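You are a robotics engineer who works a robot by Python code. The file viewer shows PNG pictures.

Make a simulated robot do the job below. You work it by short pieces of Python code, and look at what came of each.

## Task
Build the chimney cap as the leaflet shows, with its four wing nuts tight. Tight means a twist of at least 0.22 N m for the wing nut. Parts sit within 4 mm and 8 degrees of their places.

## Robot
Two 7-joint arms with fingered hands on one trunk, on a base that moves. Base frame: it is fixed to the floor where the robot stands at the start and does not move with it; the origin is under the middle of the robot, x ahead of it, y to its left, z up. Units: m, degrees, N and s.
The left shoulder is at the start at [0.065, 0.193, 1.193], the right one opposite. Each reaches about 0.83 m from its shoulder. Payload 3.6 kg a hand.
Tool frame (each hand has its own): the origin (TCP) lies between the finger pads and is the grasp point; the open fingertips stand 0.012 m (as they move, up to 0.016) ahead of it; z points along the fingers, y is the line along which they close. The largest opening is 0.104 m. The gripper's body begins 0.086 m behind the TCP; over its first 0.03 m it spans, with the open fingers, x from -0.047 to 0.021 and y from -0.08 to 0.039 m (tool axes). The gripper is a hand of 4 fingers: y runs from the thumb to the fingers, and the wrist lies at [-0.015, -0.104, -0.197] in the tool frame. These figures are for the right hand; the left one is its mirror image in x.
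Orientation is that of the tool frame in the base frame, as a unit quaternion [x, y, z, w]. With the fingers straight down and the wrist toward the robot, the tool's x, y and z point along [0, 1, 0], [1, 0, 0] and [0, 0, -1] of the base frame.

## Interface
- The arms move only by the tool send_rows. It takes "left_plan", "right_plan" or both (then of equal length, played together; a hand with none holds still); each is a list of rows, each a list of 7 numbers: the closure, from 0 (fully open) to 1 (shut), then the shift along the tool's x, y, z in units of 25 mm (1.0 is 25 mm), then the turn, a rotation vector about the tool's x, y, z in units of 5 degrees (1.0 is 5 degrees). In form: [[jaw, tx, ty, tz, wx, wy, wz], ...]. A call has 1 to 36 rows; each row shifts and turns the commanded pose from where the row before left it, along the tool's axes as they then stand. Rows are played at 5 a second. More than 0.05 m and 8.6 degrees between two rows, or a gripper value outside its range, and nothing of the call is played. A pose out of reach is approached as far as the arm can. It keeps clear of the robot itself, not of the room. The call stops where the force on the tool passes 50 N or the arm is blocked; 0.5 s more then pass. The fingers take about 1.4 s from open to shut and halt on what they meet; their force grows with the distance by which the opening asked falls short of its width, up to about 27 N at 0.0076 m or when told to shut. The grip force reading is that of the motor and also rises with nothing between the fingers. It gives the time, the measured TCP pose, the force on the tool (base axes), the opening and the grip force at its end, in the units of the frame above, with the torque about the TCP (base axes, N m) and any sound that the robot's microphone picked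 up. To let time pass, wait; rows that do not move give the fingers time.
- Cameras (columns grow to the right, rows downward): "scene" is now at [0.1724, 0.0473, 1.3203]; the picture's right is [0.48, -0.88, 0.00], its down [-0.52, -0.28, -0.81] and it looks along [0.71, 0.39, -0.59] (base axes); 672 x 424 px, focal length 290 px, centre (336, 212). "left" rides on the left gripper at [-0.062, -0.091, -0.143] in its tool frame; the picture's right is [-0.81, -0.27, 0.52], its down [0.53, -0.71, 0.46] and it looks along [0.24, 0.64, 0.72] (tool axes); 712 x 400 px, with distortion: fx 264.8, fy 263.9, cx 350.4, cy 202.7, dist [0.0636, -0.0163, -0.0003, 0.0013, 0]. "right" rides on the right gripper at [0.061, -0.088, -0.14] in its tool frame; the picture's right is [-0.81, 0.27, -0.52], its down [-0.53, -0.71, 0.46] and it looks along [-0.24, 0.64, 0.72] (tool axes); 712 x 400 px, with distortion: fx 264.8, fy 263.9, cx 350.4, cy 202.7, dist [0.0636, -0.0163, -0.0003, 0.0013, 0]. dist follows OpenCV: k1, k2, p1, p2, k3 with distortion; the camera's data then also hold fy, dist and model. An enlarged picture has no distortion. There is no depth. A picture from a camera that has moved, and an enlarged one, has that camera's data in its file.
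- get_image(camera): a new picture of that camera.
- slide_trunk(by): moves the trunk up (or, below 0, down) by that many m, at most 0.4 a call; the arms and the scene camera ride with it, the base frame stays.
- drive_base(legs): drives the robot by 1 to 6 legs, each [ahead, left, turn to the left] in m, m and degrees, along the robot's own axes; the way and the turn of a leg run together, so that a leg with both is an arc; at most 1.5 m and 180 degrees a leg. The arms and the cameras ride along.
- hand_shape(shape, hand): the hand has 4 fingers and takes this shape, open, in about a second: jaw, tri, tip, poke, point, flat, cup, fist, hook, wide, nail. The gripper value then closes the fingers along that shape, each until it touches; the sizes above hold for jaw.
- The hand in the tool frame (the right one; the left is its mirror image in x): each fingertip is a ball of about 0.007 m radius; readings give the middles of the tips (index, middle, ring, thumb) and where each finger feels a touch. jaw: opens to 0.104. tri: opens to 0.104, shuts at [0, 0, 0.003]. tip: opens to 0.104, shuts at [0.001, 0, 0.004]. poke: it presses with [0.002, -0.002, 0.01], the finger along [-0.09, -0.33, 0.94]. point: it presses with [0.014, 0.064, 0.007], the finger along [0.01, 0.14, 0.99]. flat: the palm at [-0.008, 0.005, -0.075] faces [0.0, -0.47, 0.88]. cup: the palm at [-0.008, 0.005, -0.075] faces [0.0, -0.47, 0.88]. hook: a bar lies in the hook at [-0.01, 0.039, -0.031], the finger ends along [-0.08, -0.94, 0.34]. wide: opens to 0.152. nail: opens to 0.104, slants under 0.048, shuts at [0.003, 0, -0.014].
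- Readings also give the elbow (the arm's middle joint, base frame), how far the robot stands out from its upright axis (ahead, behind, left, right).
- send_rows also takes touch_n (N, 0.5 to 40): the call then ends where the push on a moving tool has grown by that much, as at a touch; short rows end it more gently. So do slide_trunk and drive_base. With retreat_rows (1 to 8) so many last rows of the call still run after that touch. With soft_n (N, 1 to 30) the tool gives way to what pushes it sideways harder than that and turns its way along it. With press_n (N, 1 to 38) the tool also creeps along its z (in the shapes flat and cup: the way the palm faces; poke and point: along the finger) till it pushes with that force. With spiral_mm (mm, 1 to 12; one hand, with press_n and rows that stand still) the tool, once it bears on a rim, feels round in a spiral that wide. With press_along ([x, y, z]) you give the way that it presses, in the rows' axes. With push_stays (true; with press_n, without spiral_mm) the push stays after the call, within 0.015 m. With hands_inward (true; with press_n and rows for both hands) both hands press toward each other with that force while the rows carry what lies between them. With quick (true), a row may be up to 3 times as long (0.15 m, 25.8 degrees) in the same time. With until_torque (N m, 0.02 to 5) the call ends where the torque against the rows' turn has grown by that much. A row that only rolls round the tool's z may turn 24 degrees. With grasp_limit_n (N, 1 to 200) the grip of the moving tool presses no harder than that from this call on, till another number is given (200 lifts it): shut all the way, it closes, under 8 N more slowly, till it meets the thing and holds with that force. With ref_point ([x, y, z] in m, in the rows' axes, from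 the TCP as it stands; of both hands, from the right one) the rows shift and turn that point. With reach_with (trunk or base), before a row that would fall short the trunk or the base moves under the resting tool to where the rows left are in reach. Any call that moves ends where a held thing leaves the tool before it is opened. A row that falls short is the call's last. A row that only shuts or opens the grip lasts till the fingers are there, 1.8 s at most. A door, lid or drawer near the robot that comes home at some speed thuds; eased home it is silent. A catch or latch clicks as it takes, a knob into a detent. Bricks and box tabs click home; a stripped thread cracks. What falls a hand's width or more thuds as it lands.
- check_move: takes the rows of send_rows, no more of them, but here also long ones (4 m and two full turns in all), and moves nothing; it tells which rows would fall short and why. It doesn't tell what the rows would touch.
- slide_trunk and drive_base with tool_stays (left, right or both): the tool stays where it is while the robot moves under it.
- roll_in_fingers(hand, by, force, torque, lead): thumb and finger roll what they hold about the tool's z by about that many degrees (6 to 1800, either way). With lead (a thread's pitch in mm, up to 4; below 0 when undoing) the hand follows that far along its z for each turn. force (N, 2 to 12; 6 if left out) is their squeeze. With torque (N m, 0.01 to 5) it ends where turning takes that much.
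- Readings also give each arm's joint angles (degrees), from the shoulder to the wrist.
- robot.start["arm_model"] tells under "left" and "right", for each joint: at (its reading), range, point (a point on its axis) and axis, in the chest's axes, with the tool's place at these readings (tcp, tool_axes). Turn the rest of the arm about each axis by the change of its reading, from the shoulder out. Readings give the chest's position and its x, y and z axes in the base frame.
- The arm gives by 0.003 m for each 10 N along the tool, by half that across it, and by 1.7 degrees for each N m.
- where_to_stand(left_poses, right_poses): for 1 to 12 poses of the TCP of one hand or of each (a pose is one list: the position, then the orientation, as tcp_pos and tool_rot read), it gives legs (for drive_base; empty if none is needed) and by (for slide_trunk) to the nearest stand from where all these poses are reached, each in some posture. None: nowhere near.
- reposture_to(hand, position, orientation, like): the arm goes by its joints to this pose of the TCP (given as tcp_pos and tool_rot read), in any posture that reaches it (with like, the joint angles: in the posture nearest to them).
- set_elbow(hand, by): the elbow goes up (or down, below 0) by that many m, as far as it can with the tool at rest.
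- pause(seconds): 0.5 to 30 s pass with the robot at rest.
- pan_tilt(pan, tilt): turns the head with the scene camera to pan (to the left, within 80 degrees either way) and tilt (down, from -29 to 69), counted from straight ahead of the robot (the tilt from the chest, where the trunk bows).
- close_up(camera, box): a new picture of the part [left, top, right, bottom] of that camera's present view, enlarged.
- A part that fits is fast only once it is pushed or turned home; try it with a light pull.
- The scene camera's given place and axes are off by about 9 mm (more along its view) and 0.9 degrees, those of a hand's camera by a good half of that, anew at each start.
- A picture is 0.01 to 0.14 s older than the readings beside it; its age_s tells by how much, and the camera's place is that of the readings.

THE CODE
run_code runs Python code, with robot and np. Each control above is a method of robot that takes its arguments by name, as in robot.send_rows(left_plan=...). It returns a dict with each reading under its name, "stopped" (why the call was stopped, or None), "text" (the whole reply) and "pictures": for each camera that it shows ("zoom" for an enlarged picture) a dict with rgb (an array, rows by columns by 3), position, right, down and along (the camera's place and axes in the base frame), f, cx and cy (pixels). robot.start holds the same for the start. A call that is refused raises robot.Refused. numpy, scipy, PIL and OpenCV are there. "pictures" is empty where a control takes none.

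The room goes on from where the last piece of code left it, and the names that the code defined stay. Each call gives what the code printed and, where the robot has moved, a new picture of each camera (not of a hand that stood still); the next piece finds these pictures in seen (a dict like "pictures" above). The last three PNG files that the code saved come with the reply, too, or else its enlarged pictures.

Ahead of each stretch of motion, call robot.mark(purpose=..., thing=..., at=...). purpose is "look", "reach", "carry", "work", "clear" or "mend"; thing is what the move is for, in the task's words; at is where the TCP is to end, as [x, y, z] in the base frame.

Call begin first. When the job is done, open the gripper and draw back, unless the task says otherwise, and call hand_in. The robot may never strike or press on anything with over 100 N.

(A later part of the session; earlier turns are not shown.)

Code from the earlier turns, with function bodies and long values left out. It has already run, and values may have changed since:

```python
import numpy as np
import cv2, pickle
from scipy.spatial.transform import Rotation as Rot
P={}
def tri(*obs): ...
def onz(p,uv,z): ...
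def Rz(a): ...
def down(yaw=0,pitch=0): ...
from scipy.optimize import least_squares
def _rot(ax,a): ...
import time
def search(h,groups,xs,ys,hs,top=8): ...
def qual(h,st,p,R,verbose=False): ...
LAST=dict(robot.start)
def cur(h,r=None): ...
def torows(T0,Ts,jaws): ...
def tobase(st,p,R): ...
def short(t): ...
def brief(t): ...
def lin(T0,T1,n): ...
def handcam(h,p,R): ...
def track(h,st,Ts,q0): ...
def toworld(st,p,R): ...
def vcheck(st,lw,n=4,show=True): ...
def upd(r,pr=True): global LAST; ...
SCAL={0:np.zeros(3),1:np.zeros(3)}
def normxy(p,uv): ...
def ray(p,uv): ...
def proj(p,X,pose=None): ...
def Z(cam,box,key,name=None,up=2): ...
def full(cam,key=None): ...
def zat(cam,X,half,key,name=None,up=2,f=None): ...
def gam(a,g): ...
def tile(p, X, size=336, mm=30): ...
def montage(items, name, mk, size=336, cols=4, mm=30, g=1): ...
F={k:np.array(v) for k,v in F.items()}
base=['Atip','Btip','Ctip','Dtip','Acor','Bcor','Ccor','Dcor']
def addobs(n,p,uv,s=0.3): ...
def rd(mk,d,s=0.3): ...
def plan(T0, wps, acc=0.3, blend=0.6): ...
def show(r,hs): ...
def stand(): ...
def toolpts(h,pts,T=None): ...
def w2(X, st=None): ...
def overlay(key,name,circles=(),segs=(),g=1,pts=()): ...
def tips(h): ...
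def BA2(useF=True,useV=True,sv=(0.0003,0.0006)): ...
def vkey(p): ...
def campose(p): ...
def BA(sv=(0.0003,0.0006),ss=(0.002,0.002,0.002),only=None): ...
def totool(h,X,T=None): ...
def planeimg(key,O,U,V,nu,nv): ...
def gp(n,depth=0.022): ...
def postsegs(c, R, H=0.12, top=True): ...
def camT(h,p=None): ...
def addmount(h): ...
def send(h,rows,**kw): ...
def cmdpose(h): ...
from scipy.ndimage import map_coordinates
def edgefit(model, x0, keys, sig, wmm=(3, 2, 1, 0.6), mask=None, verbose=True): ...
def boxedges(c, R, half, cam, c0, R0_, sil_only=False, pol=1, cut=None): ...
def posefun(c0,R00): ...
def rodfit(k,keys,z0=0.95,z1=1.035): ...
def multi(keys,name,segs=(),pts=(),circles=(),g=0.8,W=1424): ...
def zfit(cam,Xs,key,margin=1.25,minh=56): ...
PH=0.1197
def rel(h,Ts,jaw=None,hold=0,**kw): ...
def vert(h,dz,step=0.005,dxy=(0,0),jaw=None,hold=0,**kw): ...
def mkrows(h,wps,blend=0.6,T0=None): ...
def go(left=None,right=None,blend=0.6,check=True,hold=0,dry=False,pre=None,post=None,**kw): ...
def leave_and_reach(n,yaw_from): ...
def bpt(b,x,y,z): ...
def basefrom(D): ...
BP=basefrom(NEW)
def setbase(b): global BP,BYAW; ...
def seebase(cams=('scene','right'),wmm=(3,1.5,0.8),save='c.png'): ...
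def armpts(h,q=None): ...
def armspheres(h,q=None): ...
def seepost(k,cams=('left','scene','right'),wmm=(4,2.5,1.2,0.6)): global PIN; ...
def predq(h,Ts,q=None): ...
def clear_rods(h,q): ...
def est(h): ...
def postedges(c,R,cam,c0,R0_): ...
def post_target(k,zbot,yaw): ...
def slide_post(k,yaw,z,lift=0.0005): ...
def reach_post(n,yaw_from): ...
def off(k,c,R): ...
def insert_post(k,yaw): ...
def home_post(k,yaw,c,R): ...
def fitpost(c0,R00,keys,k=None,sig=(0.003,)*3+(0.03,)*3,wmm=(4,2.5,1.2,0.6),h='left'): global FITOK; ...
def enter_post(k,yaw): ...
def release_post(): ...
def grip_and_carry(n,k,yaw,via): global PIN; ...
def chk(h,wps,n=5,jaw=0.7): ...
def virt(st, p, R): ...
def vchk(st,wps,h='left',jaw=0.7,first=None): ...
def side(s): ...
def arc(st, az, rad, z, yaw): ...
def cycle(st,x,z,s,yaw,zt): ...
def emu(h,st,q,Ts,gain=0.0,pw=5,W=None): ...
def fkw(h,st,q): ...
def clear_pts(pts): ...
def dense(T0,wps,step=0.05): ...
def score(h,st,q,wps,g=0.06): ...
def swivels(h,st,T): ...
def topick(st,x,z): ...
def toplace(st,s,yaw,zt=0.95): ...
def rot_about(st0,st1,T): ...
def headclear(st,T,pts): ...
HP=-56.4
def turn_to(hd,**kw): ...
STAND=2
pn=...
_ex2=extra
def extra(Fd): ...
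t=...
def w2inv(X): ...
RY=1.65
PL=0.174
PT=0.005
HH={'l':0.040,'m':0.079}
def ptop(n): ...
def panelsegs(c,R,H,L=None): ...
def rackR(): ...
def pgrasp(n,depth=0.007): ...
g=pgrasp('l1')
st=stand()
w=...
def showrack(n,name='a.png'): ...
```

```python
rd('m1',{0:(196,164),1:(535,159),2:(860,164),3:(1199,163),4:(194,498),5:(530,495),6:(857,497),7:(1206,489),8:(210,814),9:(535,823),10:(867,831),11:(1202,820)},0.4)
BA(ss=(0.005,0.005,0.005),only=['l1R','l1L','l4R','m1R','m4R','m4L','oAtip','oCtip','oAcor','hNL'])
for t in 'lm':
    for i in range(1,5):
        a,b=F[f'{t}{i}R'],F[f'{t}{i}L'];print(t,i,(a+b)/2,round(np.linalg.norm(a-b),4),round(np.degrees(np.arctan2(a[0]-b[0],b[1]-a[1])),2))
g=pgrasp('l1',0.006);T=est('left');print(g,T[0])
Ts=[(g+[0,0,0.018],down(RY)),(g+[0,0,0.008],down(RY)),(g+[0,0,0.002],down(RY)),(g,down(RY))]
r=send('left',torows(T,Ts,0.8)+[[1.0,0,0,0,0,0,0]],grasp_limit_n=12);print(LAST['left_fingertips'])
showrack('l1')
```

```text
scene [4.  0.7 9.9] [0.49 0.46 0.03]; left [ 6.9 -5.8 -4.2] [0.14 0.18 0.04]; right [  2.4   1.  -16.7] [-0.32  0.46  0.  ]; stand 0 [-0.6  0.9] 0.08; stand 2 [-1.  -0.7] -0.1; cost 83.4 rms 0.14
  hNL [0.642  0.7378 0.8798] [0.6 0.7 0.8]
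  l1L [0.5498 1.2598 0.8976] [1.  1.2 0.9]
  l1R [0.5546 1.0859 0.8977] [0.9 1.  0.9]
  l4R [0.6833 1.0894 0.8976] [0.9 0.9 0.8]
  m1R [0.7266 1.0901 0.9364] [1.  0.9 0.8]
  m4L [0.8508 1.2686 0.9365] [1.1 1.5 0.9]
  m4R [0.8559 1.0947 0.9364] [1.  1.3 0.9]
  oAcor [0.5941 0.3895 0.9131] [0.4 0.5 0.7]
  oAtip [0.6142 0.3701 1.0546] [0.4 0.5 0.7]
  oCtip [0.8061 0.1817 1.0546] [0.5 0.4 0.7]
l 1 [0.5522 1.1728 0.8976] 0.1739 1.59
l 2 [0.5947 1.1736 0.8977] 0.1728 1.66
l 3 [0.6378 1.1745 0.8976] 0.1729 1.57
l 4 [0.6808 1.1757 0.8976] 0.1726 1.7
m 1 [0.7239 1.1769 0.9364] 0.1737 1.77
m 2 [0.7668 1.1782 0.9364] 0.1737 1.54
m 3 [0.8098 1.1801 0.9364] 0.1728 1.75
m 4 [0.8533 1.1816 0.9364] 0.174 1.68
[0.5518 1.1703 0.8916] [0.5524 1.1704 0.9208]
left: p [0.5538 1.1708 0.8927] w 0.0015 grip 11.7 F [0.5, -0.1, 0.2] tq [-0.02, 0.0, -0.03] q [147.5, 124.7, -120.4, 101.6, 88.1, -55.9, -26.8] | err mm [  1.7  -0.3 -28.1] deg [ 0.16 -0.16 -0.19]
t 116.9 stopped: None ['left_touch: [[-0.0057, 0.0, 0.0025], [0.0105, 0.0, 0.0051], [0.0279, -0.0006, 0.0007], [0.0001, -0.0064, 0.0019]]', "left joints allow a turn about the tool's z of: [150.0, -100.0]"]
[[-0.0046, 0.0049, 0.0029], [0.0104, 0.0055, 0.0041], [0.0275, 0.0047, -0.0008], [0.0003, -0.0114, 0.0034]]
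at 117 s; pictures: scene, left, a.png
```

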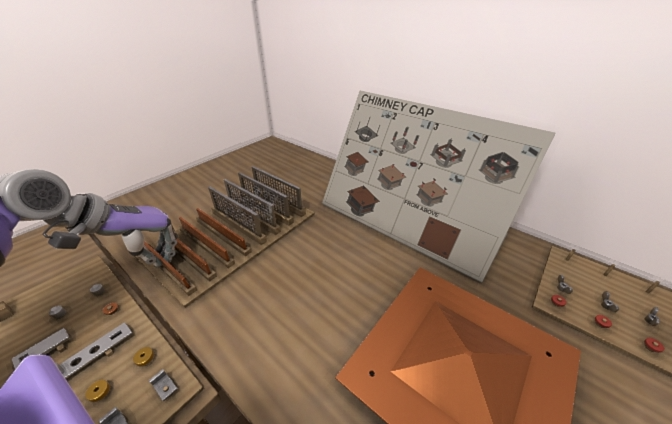

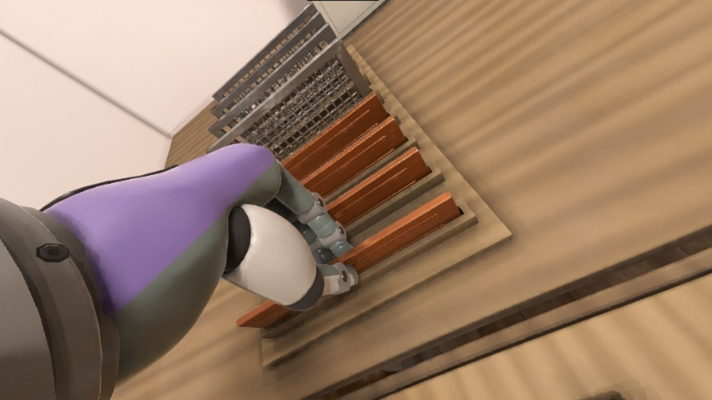

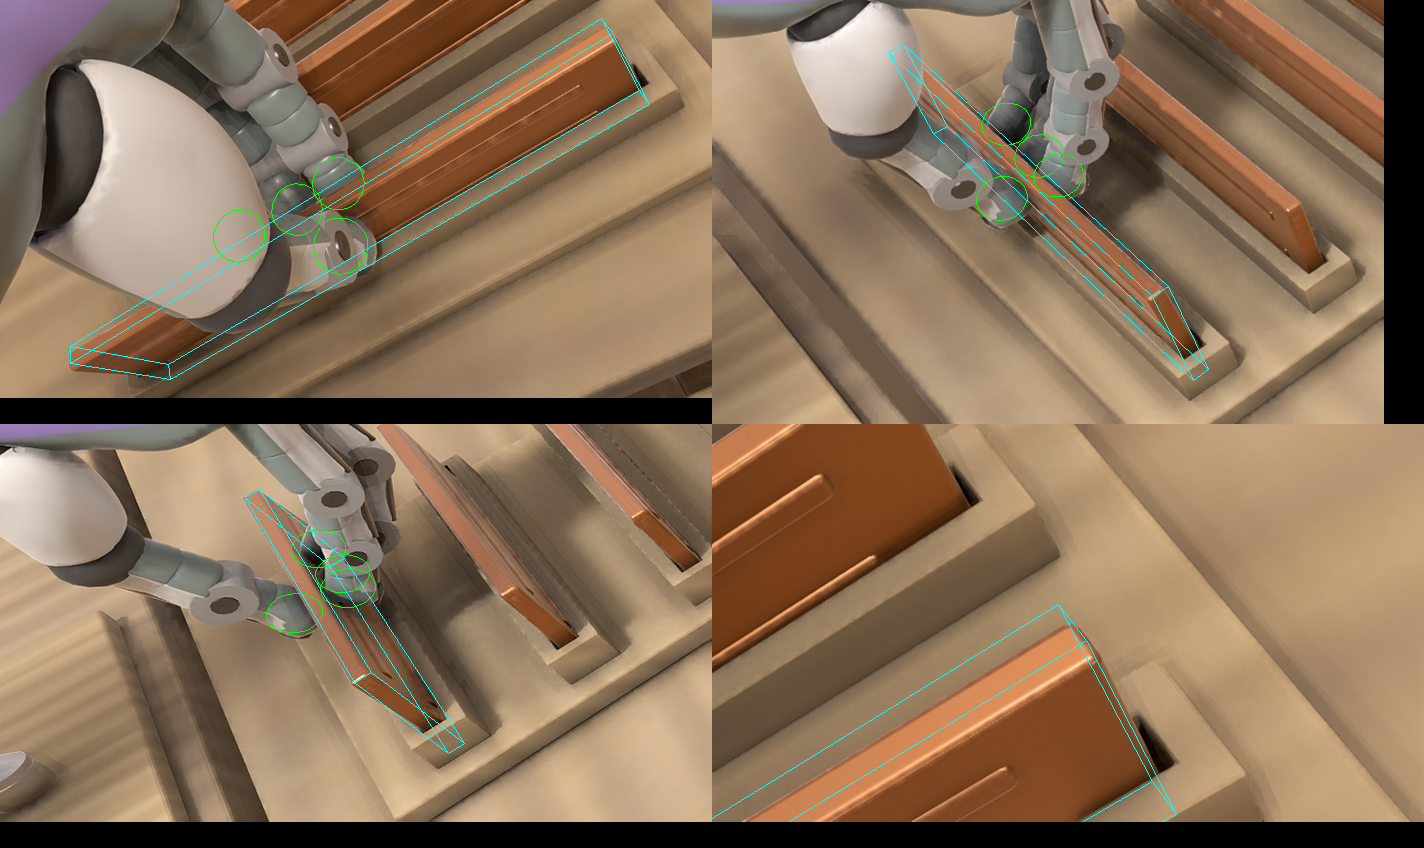

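```python
OLD={k:F['o'+k].copy() for k in base}
ZT=np.mean([OLD[k+'tip'][2] for k in 'ABCD']);ZP=np.mean([OLD[k+'cor'][2] for k in 'ABCD'])
RS=np.mean([np.linalg.norm(OLD['ABCD'[i]+'tip']-OLD['ABCD'[i-1]+'tip']) for i in range(4)])/2;CS=np.mean([np.linalg.norm(OLD['ABCD'[i]+'cor']-OLD['ABCD'[i-1]+'cor']) for i in range(4)])/2
setbase(BP+[-0.001,0.001,0]);print(ZT,ZP,RS,CS)
SYAW={'back':0,'front':-180,'left':-90,'right':-90}
def newstand():
    global STAND
    STAND=max(SCAL)+1;SCAL[STAND]=np.zeros(3)
def carry_panel(n,s,turn=True):
    global QIN,QH
    T=est('left');QH=HH[n[0]];QIN=(np.array([0.003,-0.003,w2(T[0])[2]-(ptop(n)[2]-QH/2)]),np.diag([1,-1,-1.]))
    st=stand();sp=(st[0],st[1],HP);zh=ZT+0.02+QH/2+QIN[0][2]
    Rt=down(BYAW+SYAW[s]);Hh=(side(s)+[0,0,zh]-Rt@(QIN[0]*[1,1,0]),Rt)
    H1=rot_about(sp,st,Hh) if turn else Hh
    yw=BYAW+SYAW[s]+(st[2]-HP if turn else 0)
    robot.mark(purpose='carry',thing='lower panel' if n[0]=='l' else 'mesh panel',at=(side(s)+[0,0,ZP+(0.034 if n[0]=='l' else 0.113)]).tolist())
    w=[(T[0]+[0,0,0.03],T[1],0.3),(T[0]+[0,-0.005,0.10],T[1],0.7),(*arc(st,45,0.42,zh-0.03,yw*0.4),0.8),(H1[0],H1[1],0.7)]
    print('emu',score('left',st,np.radians(LAST['left_joint angles']),w))
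    r=go(left=w)
    if r is None or r['stopped']: return None
    if turn: r=turn_to(HP);newstand()
    return r
r=carry_panel('l1','back')
if r: 
    print(LAST['left_fingertips'],LAST['left_finger_force']);seebase(wmm=(5,3,1.5,0.8))
```

```text
1.0545392749931601 0.9132399776063447 0.09505995009640178 0.11483363335633964
emu (np.float64(2.0356438862188013), np.float64(0.18633102029583926), array([ 2.3812,  0.7945, -1.6765,  1.7986,  1.2606, -1.9716,  1.9841]))
left: p [0.7972 0.8937 1.1087] w 0.0013 grip 12.1 F [0.8, 0.1, -0.8] tq [-0.01, -0.02, 0.01] q [144.7, 44.9, -106.8, 103.0, 77.2, -106.9, 115.0] | err mm [ 0.9  1.5 -0.5] deg [-0.11  0.02 -0.03]
t 121.4 stopped: None ['left_touch: [[-0.0058, 0.0008, 0.0033], [0.0099, -0.0013, 0.0032], -, [0.0001, -0.005, 0.0031]]', "left joints allow a turn about the tool's z of: [200.0, -90.0]"]
stand (0.2961, 0.5904, -55.8) stopped None t 124.3
[[-0.0059, 0.006, 0.0033], [0.0104, 0.0035, 0.0048], [0.028, 0.0037, -0.0008], [-0.0014, -0.0102, 0.003]] 12.1
fit: [('bscene', 135, 0.13), ('bright', 185, 0.3)]
base [0.7025 0.2796 8.024 ] moved mm [-1.1 -1.3] deg -0.27
at 124 s; pictures: scene, right, left, c.png
```

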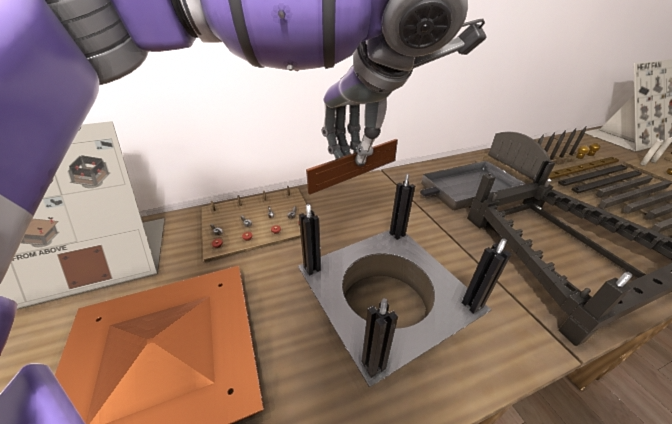

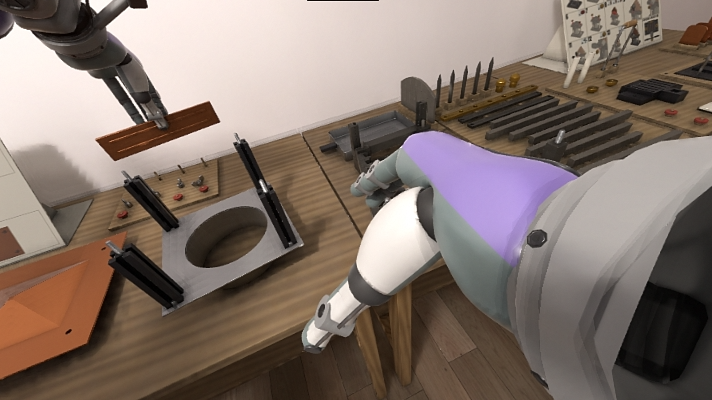

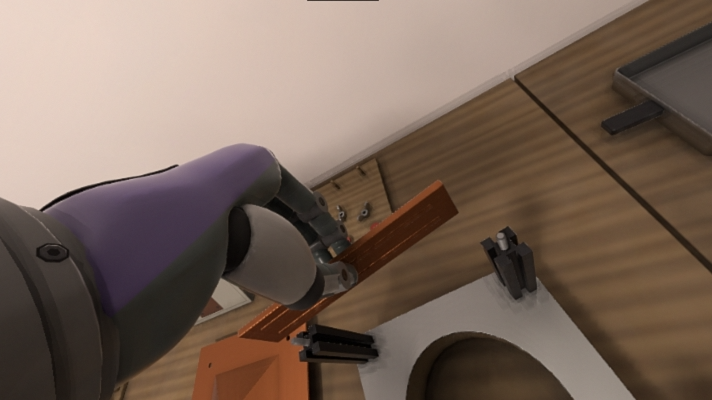

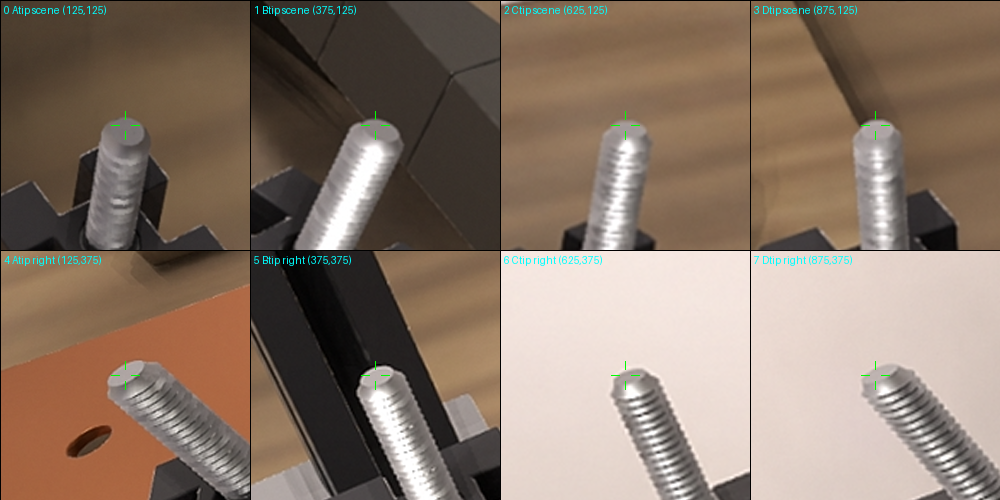

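```python
def edgefit(model,x0,keys,sig,wmm=(3,2,1,0.6),mask=None,verbose=True,xprior=None,step=0.004):
    global QUAL
    x=np.array(x0,float);xp=x.copy() if xprior is None else xprior;V=[]
    for k in keys:
        p=dict(P[k]);p['up']=1;V.append((p,campose(p),cv2.GaussianBlur(p['rgb'].astype(np.float32),(0,0),1.0)))
    for w in wmm:
        D=[];xs=x.copy()
        for p,ps,img in V:
            H,W=img.shape[:2];E=model(x,ps[0],xs);si=[];tt=[]
            for i,e in enumerate(E):
                n=max(2,int(np.linalg.norm(e[1]-e[0])/step));si+=[i]*n;tt+=list((np.arange(n)+0.5)/n*0.86+0.07)
            si=np.array(si);tt=np.array(tt)[:,None];A=np.array([e[0] for e in E])[si];B=np.array([e[1] for e in E])[si]
            I=np.array([e[0] if e[2] is None else e[2] for e in E])[si];pol=np.array([e[3] for e in E])[si]
            X=A+tt*(B-A);dr=(B-A)/np.linalg.norm(B-A,axis=1)[:,None];u=proj(p,X,ps);e=proj(p,X+dr*1e-3,ps)-u;sc=p['f']/((X-ps[0])@ps[1][:,2])*1e-3
            ok=(np.linalg.norm(e,axis=1)>0.15*sc)&(u[:,0]>4)&(u[:,0]<W-4)&(u[:,1]>4)&(u[:,1]<H-4)&(sc>0)
            if mask: ok&=~np.array([mask(q,p,ps[0]) if mask.__code__.co_argcount==3 else mask(q,p) for q in X])
            e/=np.linalg.norm(e,axis=1)[:,None]+1e-9;nn=np.c_[-e[:,1],e[:,0]]
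            nn[((proj(p,I+tt*(B-A),ps)-u)*nn).sum(1)>1e-9]*=-1
            ww=np.maximum(w*sc,2.5);M=int(np.clip(np.median(ww[ok]) if ok.any() else 3,3,40)*4)+5;s=np.linspace(-1,1,M)[None]*(ww[:,None]+1);ds=s[:,1]-s[:,0]
            g=u[:,None,None]+s[:,:,None,None]*nn[:,None,None]+np.arange(-2,3)[None,None,:,None]*e[:,None,None]
            pr=np.stack([map_coordinates(img[...,c],[g[...,1],g[...,0]],order=1,mode='nearest').mean(2) for c in range(3)],-1)
            d=np.gradient(pr,axis=1)/ds[:,None,None];m=np.linalg.norm(d,axis=2)/1.73
            m=np.where((pol[:,None]==0)|(np.sign(d.sum(2))==pol[:,None]),m,0)
            sco=np.sqrt(m)*np.exp(-0.35*(s/ww[:,None])**2);sco[:,1:-1]*=(m[:,1:-1]>=m[:,2:])&(m[:,1:-1]>=m[:,:-2]);i=np.argmax(sco[:,1:-1],axis=1)+1;j=np.arange(len(i))
            m0,m1,m2=m[j,i-1],m[j,i],m[j,i+1];ok&=(m1>1.5)&(sco[j,i]>0);den=m0-2*m1+m2
            off=np.where(den<0,np.clip(0.5*(m0-m2)/np.minimum(den,-1e-9),-1,1),0)*ds
            D.append((si[ok],tt[ok],(u+nn*(s[j,i]+off)[:,None])[ok],nn[ok],sc[ok],np.minimum(1,m1/6)[ok]))
        def res(y):
            out=[]
            for (p,ps,_),(si,tt,U,nn,sc,wt) in zip(V,D):
                if not len(si): continue
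                E=model(y,ps[0],xs);A=np.array([e[0] for e in E])[si];B=np.array([e[1] for e in E])[si]
                out.append(((proj(p,A+tt*(B-A),ps)-U)*nn).sum(1)/sc*wt/0.2)
            return np.concatenate(out+[(y-xp)/sig])
        s=least_squares(res,x,loss='cauchy',f_scale=max(1.0,w/0.2/3),x_scale=np.array(sig)/5,max_nfev=12);x=s.x
    r=np.abs(s.fun)*0.2;cs=np.r_[0,np.cumsum([len(d[0]) for d in D])];wt=np.concatenate([d[5] for d in D])
    QUAL=float((wt*(r[:cs[-1]]<0.25*wt)).sum())
    if verbose: print('fit:',[(k,int(b-a),round(float(np.median(r[a:b])),2) if b>a else None) for k,a,b in zip(keys,cs[:-1],cs[1:])],'qual',round(QUAL))
    return x
ENDS={'back':'CD','front':'AB','left':'AD','right':'BC'}
ZPT=ZP+PH+0.0005
def rayblock(X,o,balls):
    v=X-o;L=np.linalg.norm(v);v=v/L;q=balls[:,:3]-o;t=q@v
    return bool(np.any((t<L+0.012)&(t>0)&(np.einsum('ij,ij->i',q,q)-t*t<balls[:,3]**2)))
def handballs(h):
    ft=np.array(LAST[h+'_fingertips']);sx=1 if h=='left' else -1;B=[]
    for f in ft[:3]:
        for a in np.linspace(0,1,7): B.append([*(f*(1-a)+a*np.array([f[0]*0.9,0.028,-0.075])+[0,0.018*np.sin(np.pi*a),0]),0.0115])
    for a in np.linspace(0,1,7): B.append([*(ft[3]*(1-a)+a*np.array([-0.003*sx,-0.052,-0.07])+[0,-0.01*np.sin(np.pi*a),0]),0.013+0.012*a])
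    B+=[[0.012*sx,0,-0.095,0.04],[0.012*sx,-0.04,-0.12,0.04]];B=np.array(B);return np.c_[w2(toolpts(h,B[:,:3],est(h))),B[:,3]]
def postballs(ks): return np.array([[*F[k+'tip'][:2],z,0.0165] for k in ks for z in np.arange(ZP+0.01,ZPT,0.012)]).reshape(-1,4)
def fitpanel(c0,R00,H,s,keys,wmm=(4,3,2,1.2,0.6),x0=None,size=False,verbose=True,sig=(0.004,0.004,0.004,0.06,0.06,0.06)):
    pf=posefun(c0,R00);cams=[campose(P[q])[0] for q in keys];ks=ENDS[s];nk=len(keys);balls=np.vstack([handballs('left'),postballs([k for k in 'ABCD' if k not in ks])])
    Rb=Rz(BYAW)
    def model(x,cam,xs):
        i=int(np.argmin([np.linalg.norm(cam-q) for q in cams]));v=cam-c0;n=np.array([-v[1],v[0],0]);n/=np.linalg.norm(n);up=np.cross(v,n);up/=np.linalg.norm(up)
        sh=n*x[14+2*i]+up*x[15+2*i];c,R=pf(x)
        E=boxedges(c+sh,R,np.array([PL+x[12],PT,H+x[13]])/2,cam,*pf(xs),sil_only=True,pol=0)
        for j,k in enumerate(ks):
            pc=np.r_[F[k+'tip'][:2]+x[6+3*j:8+3*j],ZPT-PH/2];pc0=np.r_[F[k+'tip'][:2],ZPT-PH/2]
            for A,B,I,pol in postedges(pc+sh,Rb@_rot((0,0,1),x[8+3*j]),cam,pc0,Rb):
                if A[2]<1.0 and B[2]<1.0: continue
                if A[2]<1.0: I=I+(B-A)*0.5;A=(A+B)/2
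                elif B[2]<1.0: B=(A+B)/2
                E.append((A,B,I,pol))
            a=F[k+'tip']+sh;vv=cam-a;nr=np.array([-vv[1],vv[0],0]);nr/=np.linalg.norm(nr)
            E+=[(a-[0,0,0.018]+t*nr*0.0029,a-[0,0,0.002]+t*nr*0.0029,a-[0,0,0.018],0) for t in (-1,1)]
        return E
    def mask(X,p,o): return rayblock(X,o,balls)
    sv=np.concatenate([[0.0015,0.0015] if P[q]['cam']=='left' else [0.0008,0.0008] for q in keys])
    sg=np.r_[sig,[0.0007,0.0007,0.04]*2,[0.002 if size else 1e-5]*2,sv];xi=np.zeros(len(sg))
    if x0 is not None: xi[:len(x0)]=x0
    return edgefit(model,xi,keys,sg,wmm,mask,verbose,xprior=np.zeros(len(sg)),step=0.005)
def seepanel(s,cams=('left','scene','right'),search=False,size=False):
    global QIN,SLOT,QUALP
    T=est('left');c0=w2(T[0]+T[1]@QIN[0]);R00=T[1]@QIN[1];ks=ENDS[s]
    ext=[c0+R00@np.array([a*PL/2,0,b*QH/2]) for a in (-1,1) for b in (-1,1)]+[F[k+'tip']+[0,0,z] for k in ks for z in (0,-0.06)]
    keys=[]
    for c in cams: zfit(c,ext,'v'+c,margin=1.2);keys.append('v'+c)
    x0=None
    if search:
        best=[]
        for yw in (-9,-6,-3,0,3,6,9):
            x=fitpanel(c0,R00,QH,s,keys,(6,4,2.5,1.2),[0,0,0,0,0,np.radians(yw)],verbose=False,sig=(0.004,0.004,0.004,0.08,0.08,0.15));best.append((QUAL,yw,x))
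        best.sort(key=lambda b:-b[0]);print([(round(b[0]),b[1],np.degrees(b[2][3:6]).round(1).tolist()) for b in best[:4]])
        c0,R00=posefun(c0,R00)(best[0][2])
    x=fitpanel(c0,R00,QH,s,keys,size=size);c,R=posefun(c0,R00)(x);QUALP=QUAL
    if size: print('size',PL+x[12],QH+x[13])
    ctr=side(s);u=(F[ks[1]+'tip']-F[ks[0]+'tip']);u[2]=0;u/=np.linalg.norm(u);nrm=np.cross([0,0,1],u);G=[]
    for j,k in enumerate(ks):
        sgn=1 if j==0 else -1;G.append(np.r_[F[k+'tip'][:2]+x[6+3*j:8+3*j],ZPT]+_rot((0,0,1),x[8+3*j])@u*sgn*0.010)
    SLOT=(np.mean(G,0),(G[1]-G[0])/np.linalg.norm(G[1]-G[0]))
    ends=sorted([c+R@np.array([a*PL/2,0,-QH/2]) for a in (-1,1)],key=lambda X:X@u);u=SLOT[1];nrm=np.cross([0,0,1],u)
    err=np.array([[(e-SLOT[0])@nrm,(e-SLOT[0])@u-sg*PL/2,e[2]-ZPT] for e,sg in zip(ends,(-1,1))])*1000
    print('posts dx,dy,yaw',(x[6:12]*[1000,1000,57.3,1000,1000,57.3]).round(1),'view shifts',(x[14:]*1000).round(1))
    print('ends (across, along, over post tops) mm',err.round(1).tolist(),'lean',round(np.degrees(np.arcsin(R[2,1])),1))
    QIN=(T[1].T@(c-w2(T[0])),T[1].T@R);print('in hand',QIN[0],np.degrees(Rot.from_matrix(QIN[1]@np.diag([1,-1,-1.])).as_rotvec()).round(2))
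    f=full('left');e=min(ends,key=lambda X:-proj(f,X)[0]);zat('left',e,50,'vz',f=f)
    segs=panelsegs(c,R,QH)
    for j,k in enumerate(ks): segs+=postsegs(np.r_[F[k+'tip'][:2]+x[6+3*j:8+3*j],ZPT],Rz(BYAW+np.degrees(x[8+3*j])),PH)[:1]
    multi(keys+['vz'],'a.png',segs,pts=G);return err
t=time.time();err=seepanel('back',search=True,size=True);print(time.time()-t)
```

```text
[(370, 9, [-0.3, 0.5, 6.2]), (369, 6, [-0.3, 0.5, 6.2]), (369, 3, [-0.3, 0.5, 6.2]), (369, 0, [-0.3, 0.5, 6.2])]
fit: [('vleft', 87, 0.06), ('vscene', 168, 0.07), ('vright', 180, 0.05)] qual 384
size 0.17505408006392667 0.03933942137754253
posts dx,dy,yaw [-0.7 -0.6  4.4  0.5  0.   1.4] view shifts [-1.7  0.8  0.2 -0.5  0.3 -0.1]
ends (across, along, over post tops) mm [[-23.6, 7.8, 40.9], [1.9, 5.9, 40.7]] lean 1.0
in hand [ 0.0007 -0.0024  0.0136] [ 0.91 -0.13 -6.38]
51.49071192741394
at 124 s; pictures: a.png
```

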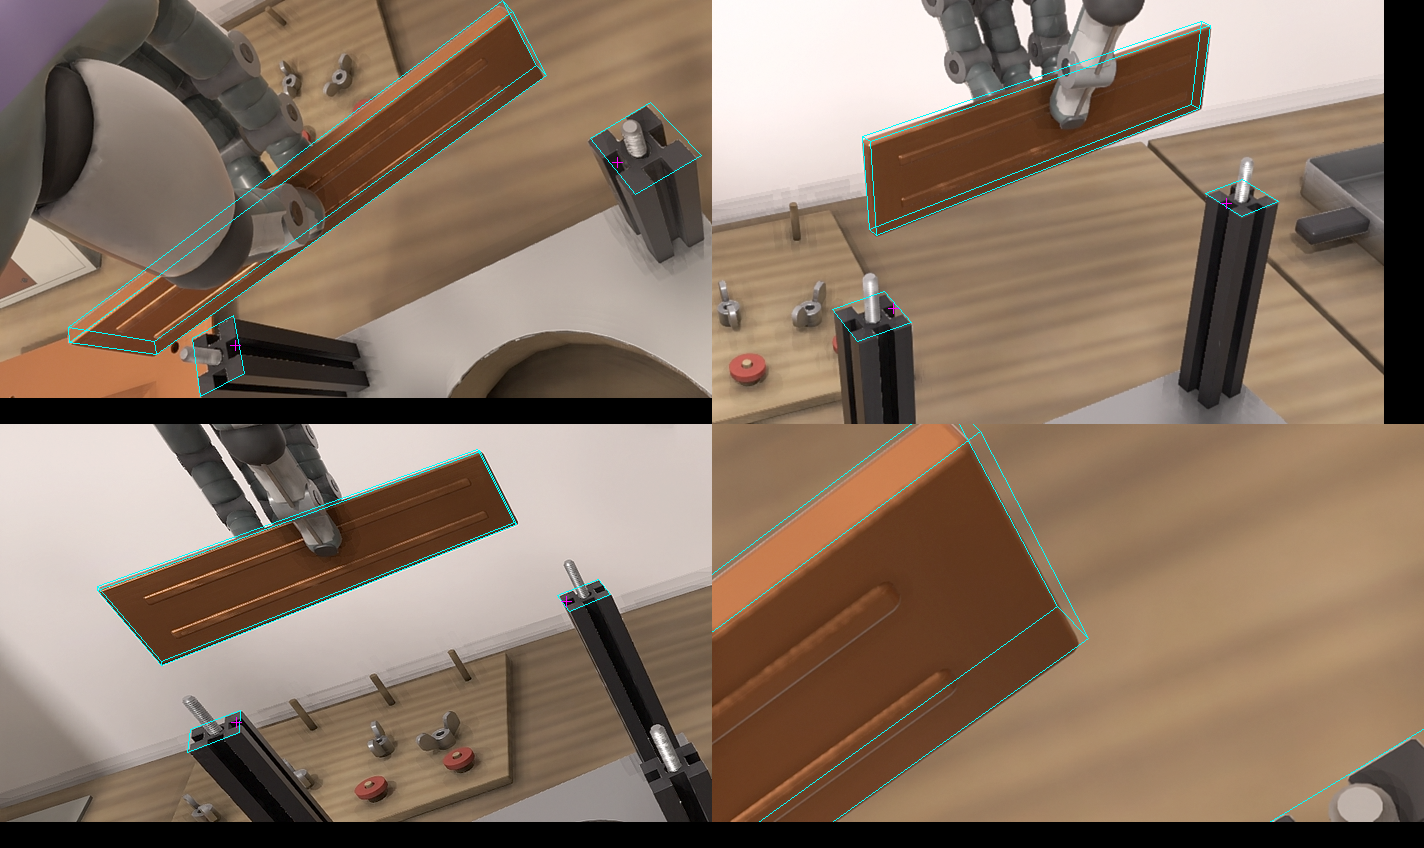

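```python
PL=0.175;HH['l']=QH=0.0394
def panel_target(zbot):
    T=est('left');Rn=T[1]@QIN[1];u=SLOT[1]*np.sign(SLOT[1]@Rn[:,0]);Rp=np.array([u,np.cross([0,0,1],u),[0,0,1]]).T
    Rt=Rp@QIN[1].T;return w2inv(np.r_[SLOT[0][:2],zbot+QH/2])-Rt@QIN[0],Rt
def align_panel(s,z0):
    T1=panel_target(max(z0-0.008,ZT+0.006));T2=panel_target(ZPT+0.004)
    q=np.radians(LAST['left_joint angles']);print('emu',score('left',stand(),q,[T1,T2,panel_target(ZP if QH<0.05 else ZP+0.039)]))
    r=go(left=[(T1[0],T1[1],0.4),(T2[0],T2[1],0.2)],hold=1,blend=0.45)
    if r: return seepanel(s)
err=align_panel('back',ZPT+0.041)
```

```text
emu (np.float64(11.869622664290352), np.float64(0.05911165698116164), array([ 2.232 ,  0.7811, -2.0008,  1.8976,  1.0531, -1.607 ,  2.1473]))
left: p [0.8007 0.2892 1.0716] w 0.0009 grip 12.2 F [0.9, 0.9, -1.6] tq [-0.01, 0.01, 0.0] q [140.6, 45.9, -107.4, 108.1, 71.7, -101.8, 113.2] | err mm [ 2.3 -2.6  0.8] deg [-0.03  0.09  0.07]
t 126.9 stopped: None ['left_touch: [[-0.0071, 0.0014, 0.0018], [0.0108, -0.0009, 0.0039], -, [0.0004, -0.0048, 0.0025]]', "left joints allow a turn about the tool's z of: [240.0, -90.0]"]
fit: [('vleft', 90, 0.07), ('vscene', 165, 0.07), ('vright', 174, 0.06)] qual 386
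posts dx,dy,yaw [-0.5 -0.4  4.7  0.4 -0.1  1.6] view shifts [-1.4  0.9 -1.2 -0.6 -0.6  0.3]
ends (across, along, over post tops) mm [[-3.3, -0.6, 1.7], [3.7, -0.8, 5.6]] lean 1.0
in hand [ 0.0013 -0.0026  0.0149] [ 2.04  1.05 -8.68]
at 127 s; pictures: scene, left, a.png
```

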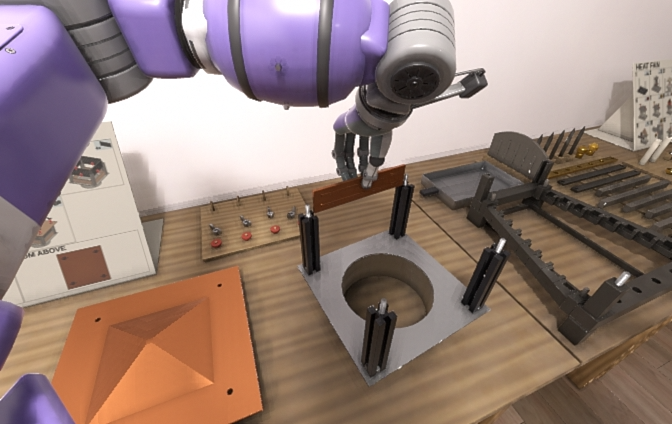

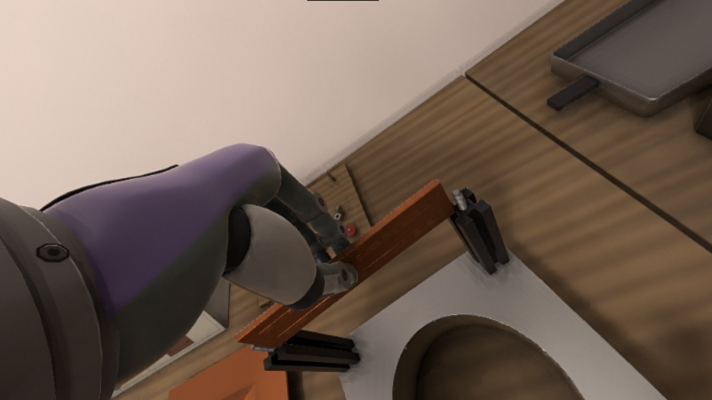

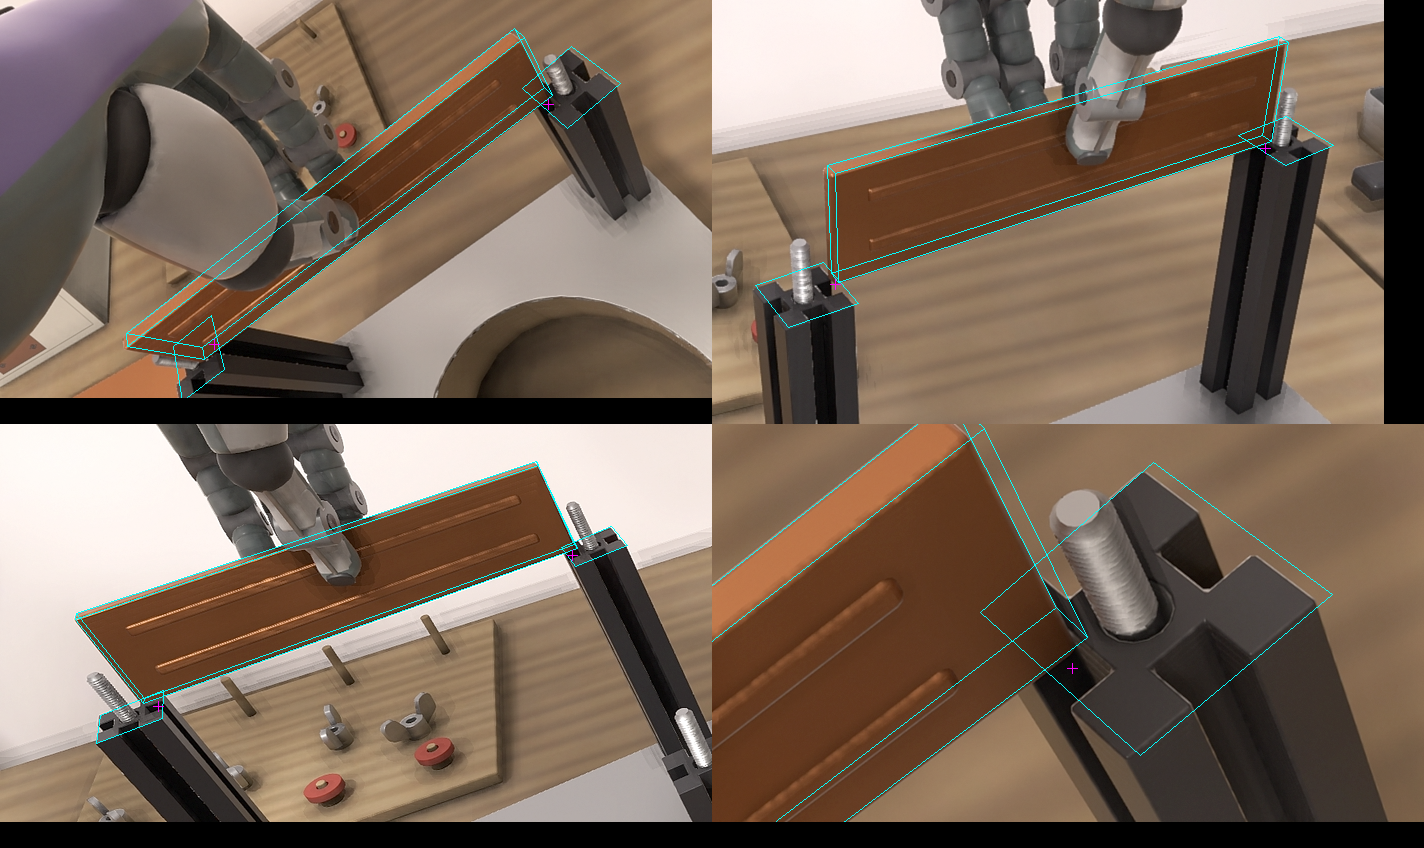

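```python
def relw(h,Ts,**kw): return rel(h,Ts,**kw)
T2=panel_target(ZPT+0.003)
r=rel('left',lin(est('left'),T2,2),hold=1);print(LAST['left_fingertips'])
err=seepanel('back')
```

```text
left: p [0.7991 0.293  1.071 ] w 0.0001 grip 12.3 F [0.5, 0.3, -1.2] tq [0.01, 0.0, 0.04] q [140.8, 47.6, -107.4, 111.0, 69.8, -100.6, 112.9] | err mm [ 0.8  1.5 -0.2] deg [-0.13  0.23 -0.1 ]
t 127.8 stopped: None ['left_touch: [[-0.0056, 0.0012, 0.0039], [0.01, -0.0015, 0.0044], -, [0.0005, -0.0044, 0.0032]]', "left joints allow a turn about the tool's z of: [250.0, -90.0]"]
[[-0.0055, 0.0061, 0.0037], [0.0107, 0.0039, 0.0038], [0.028, 0.0037, -0.0008], [-0.0014, -0.0102, 0.003]]
fit: [('vleft', 89, 0.12), ('vscene', 164, 0.09), ('vright', 174, 0.07)] qual 364
posts dx,dy,yaw [1.8 0.3 4.6 2.5 1.3 1.6] view shifts [-0.8 -0.4  0.9 -1.4 -0.3 -0.6]
ends (across, along, over post tops) mm [[3.0, 0.6, 2.8], [-0.6, 0.6, 3.4]] lean 0.8
in hand [ 0.0022 -0.0022  0.0144] [ 2.62  1.36 -7.65]
at 128 s; pictures: scene, a.png
```

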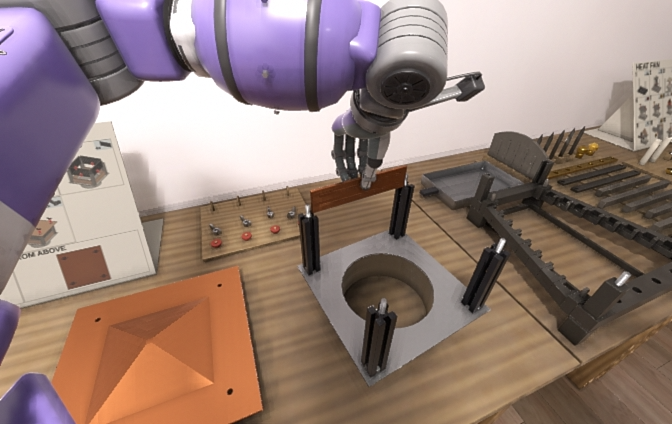

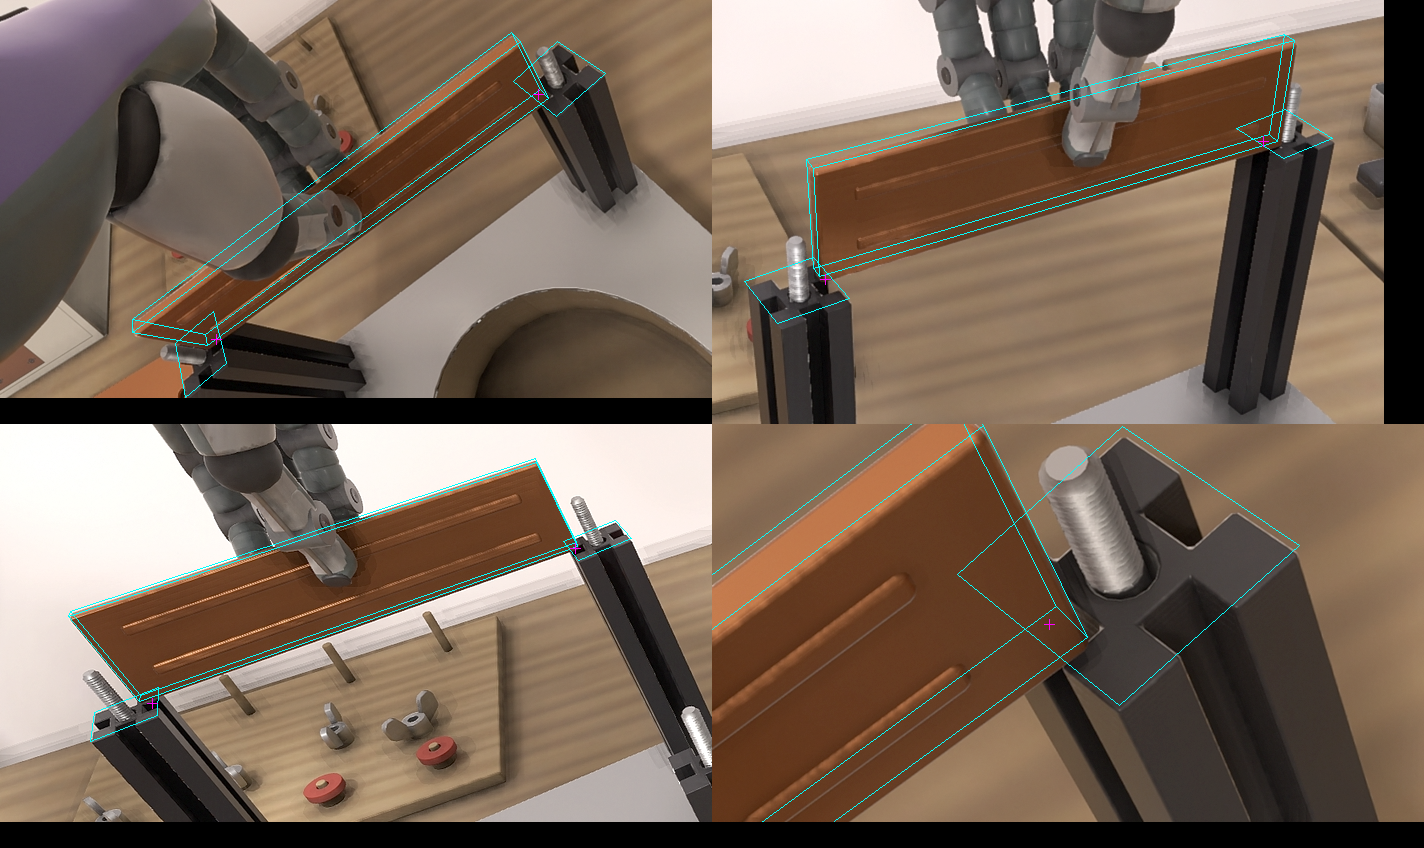

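```python
def panel_target2(z0,z1,a0=0,a1=0):
    # heights of the two lower corners over the post tops (first, second post of the side), and offsets across
    T=est('left');Rn=T[1]@QIN[1];u=SLOT[1];n=np.cross([0,0,1],u)
    e0=SLOT[0]-u*PL/2+n*a0+[0,0,z0];e1=SLOT[0]+u*PL/2+n*a1+[0,0,z1];x=(e1-e0)/np.linalg.norm(e1-e0);x*=np.sign(x@Rn[:,0])
    y=np.cross([0,0,1],x);y/=np.linalg.norm(y);Rp=np.array([x,y,np.cross(x,y)]).T;Rt=Rp@QIN[1].T
    return w2inv((e0+e1)/2+Rp[:,2]*QH/2)-Rt@QIN[0],Rt
r=rel('left',[panel_target2(0.003,0.002,0.0007),panel_target2(0.0025,-0.001,0.0007),panel_target2(0.002,-0.004,0.0007)],touch_n=3);print(LAST['left_fingertips'])
err=seepanel('back')
```

```text
left: p [0.7988 0.293  1.0679] w 0.0001 grip 11.7 F [0.4, -0.2, -1.1] tq [0.0, 0.01, 0.01] q [141.0, 48.0, -108.9, 113.0, 68.0, -99.7, 116.4] | err mm [-0.7  0.2  1.1] deg [ 0.22 -0.29  0.05]
t 128.9 stopped: None ['left_touch: [[-0.006, 0.0011, 0.0035], [0.0106, -0.0008, 0.0036], -, [-0.0006, -0.0046, 0.003]]', "left joints allow a turn about the tool's z of: [250.0, -80.0]"]
[[-0.0055, 0.0061, 0.0037], [0.0107, 0.0039, 0.0038], [0.028, 0.0037, -0.0008], [-0.0014, -0.0102, 0.003]]
fit: [('vleft', 92, 0.08), ('vscene', 161, 0.06), ('vright', 173, 0.06)] qual 361
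posts dx,dy,yaw [2.3 0.2 4.4 3.  1.5 1.5] view shifts [-1.5 -0.1  0.9 -1.2 -0.4 -0.8]
ends (across, along, over post tops) mm [[0.7, -0.2, 1.1], [1.2, -0.3, -3.9]] lean -0.4
in hand [ 0.0015 -0.0025  0.0144] [ 2.6   1.66 -8.11]
at 129 s; pictures: scene, left, a.png
```

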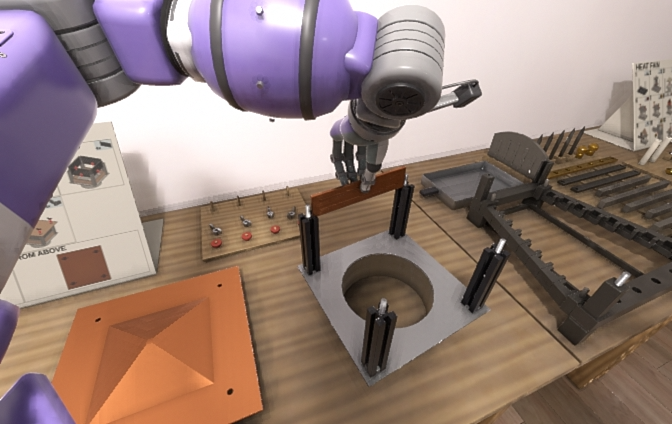

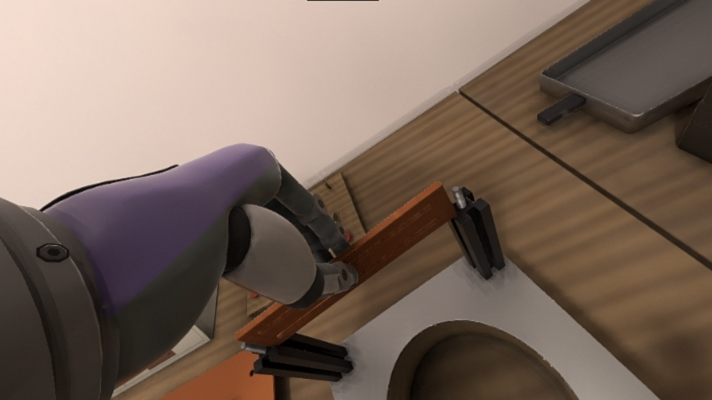

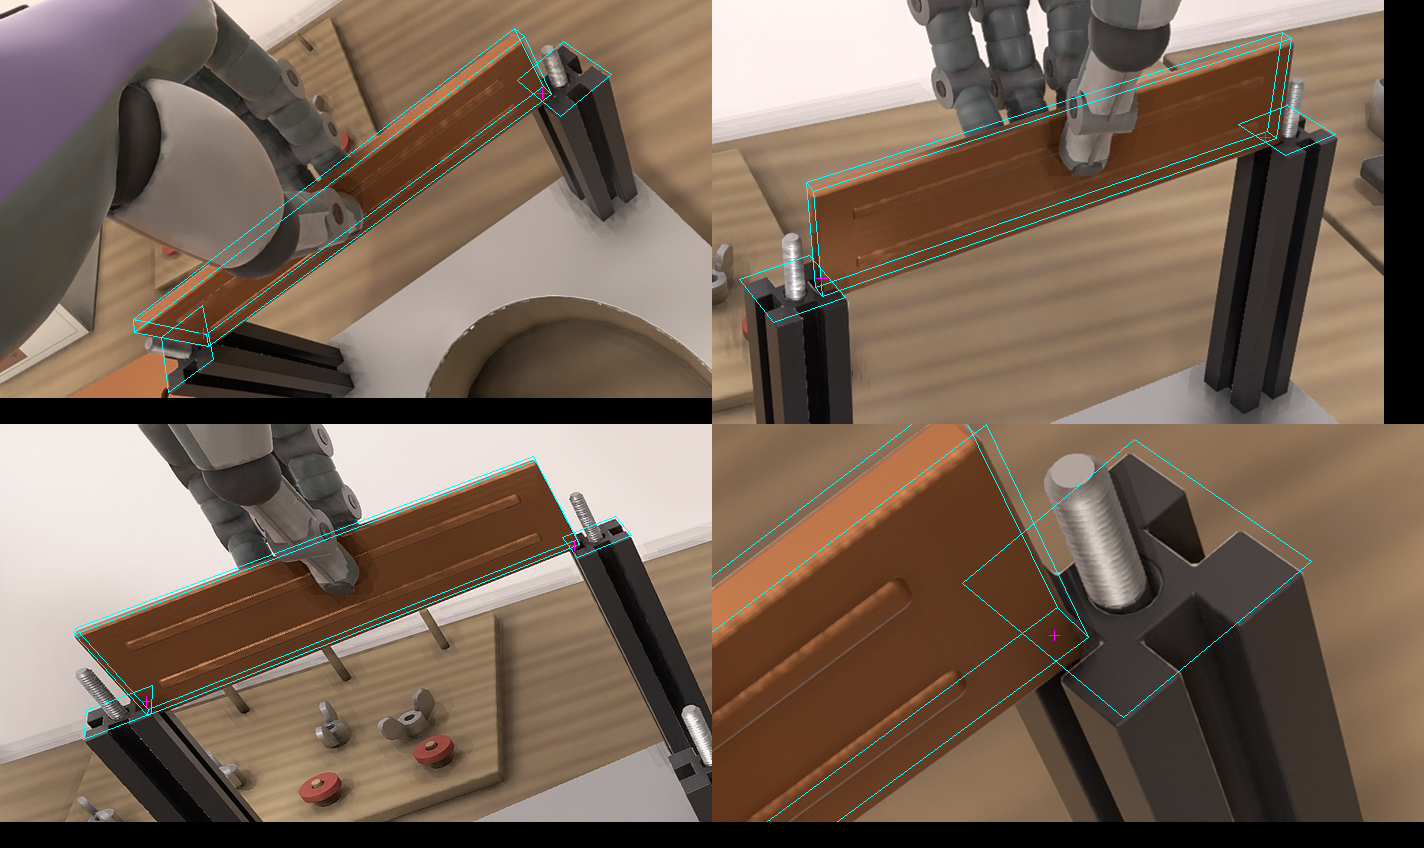

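```python
def slide_panel(s,z0,z1,zend,touch=4):
    m=min(z0,z1)
    Ts=[panel_target2(z0-0.001,z1-0.001),panel_target2((z0+m)/2-0.003,(z1+m)/2-0.003),panel_target2(m-0.005,m-0.005),panel_target2(m-0.009,m-0.009)]
    Te=panel_target2(zend-ZPT-0.0025,zend-ZPT-0.0025);Ts+=lin(Ts[-1],Te,int((ZPT+m-0.009-zend)/0.0049)+1)
    r=rel('left',Ts,touch_n=touch);T=est('left');zb=(T[0]+T[1]@QIN[0])[2]-QH/2
    print('lower edge over its seat, mm',round((zb-zend)*1000,1));return r,zb-zend
def showside(s,name='a.png'):
    ks=ENDS[s];ext=[F[k+'tip']+[0,0,z] for k in ks for z in (0,-0.145)]
    for c in ('left','scene','right'): zfit(c,ext,'v'+c,margin=1.2)
    zat('scene',np.r_[F[ks[0]+'tip'][:2],est('left')[0][2]-0.02],45,'vz');multi(['vleft','vscene','vright','vz'],name)
r,d=slide_panel('back',0.0011,-0.0039,ZP);showside('back')
```

```text
left: p [0.7997 0.2914 0.9476] w 0.0001 grip 11.9 F [0.2, 0.5, 1.1] tq [0.03, 0.01, 0.02] q [127.2, 46.0, -115.1, 111.5, 56.5, -91.6, 124.2] | err mm [-1.1 -1.1  2.6] deg [-0.05  0.02 -0.09]
t 134.9 stopped: stopped in row 26 (left hand): the force on the tool changed by as much as was asked; the commanded pose now lies on the row's line, as far along as the tool got ['left_touch: [[-0.0071, 0.0007, 0.004], [0.0096, -0.0008, 0.0038], -, [0.0012, -0.0059, 0.0027]]', "left joints allow a turn about the tool's z of: [90.0, -70.0]", "stopped in row 26 (left hand): the force on the tool changed by as much as was asked; the commanded pose now lies on the row's line, as far along as the tool got"]
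lower edge over its seat, mm -0.1
at 135 s; pictures: scene, left, a.png
```

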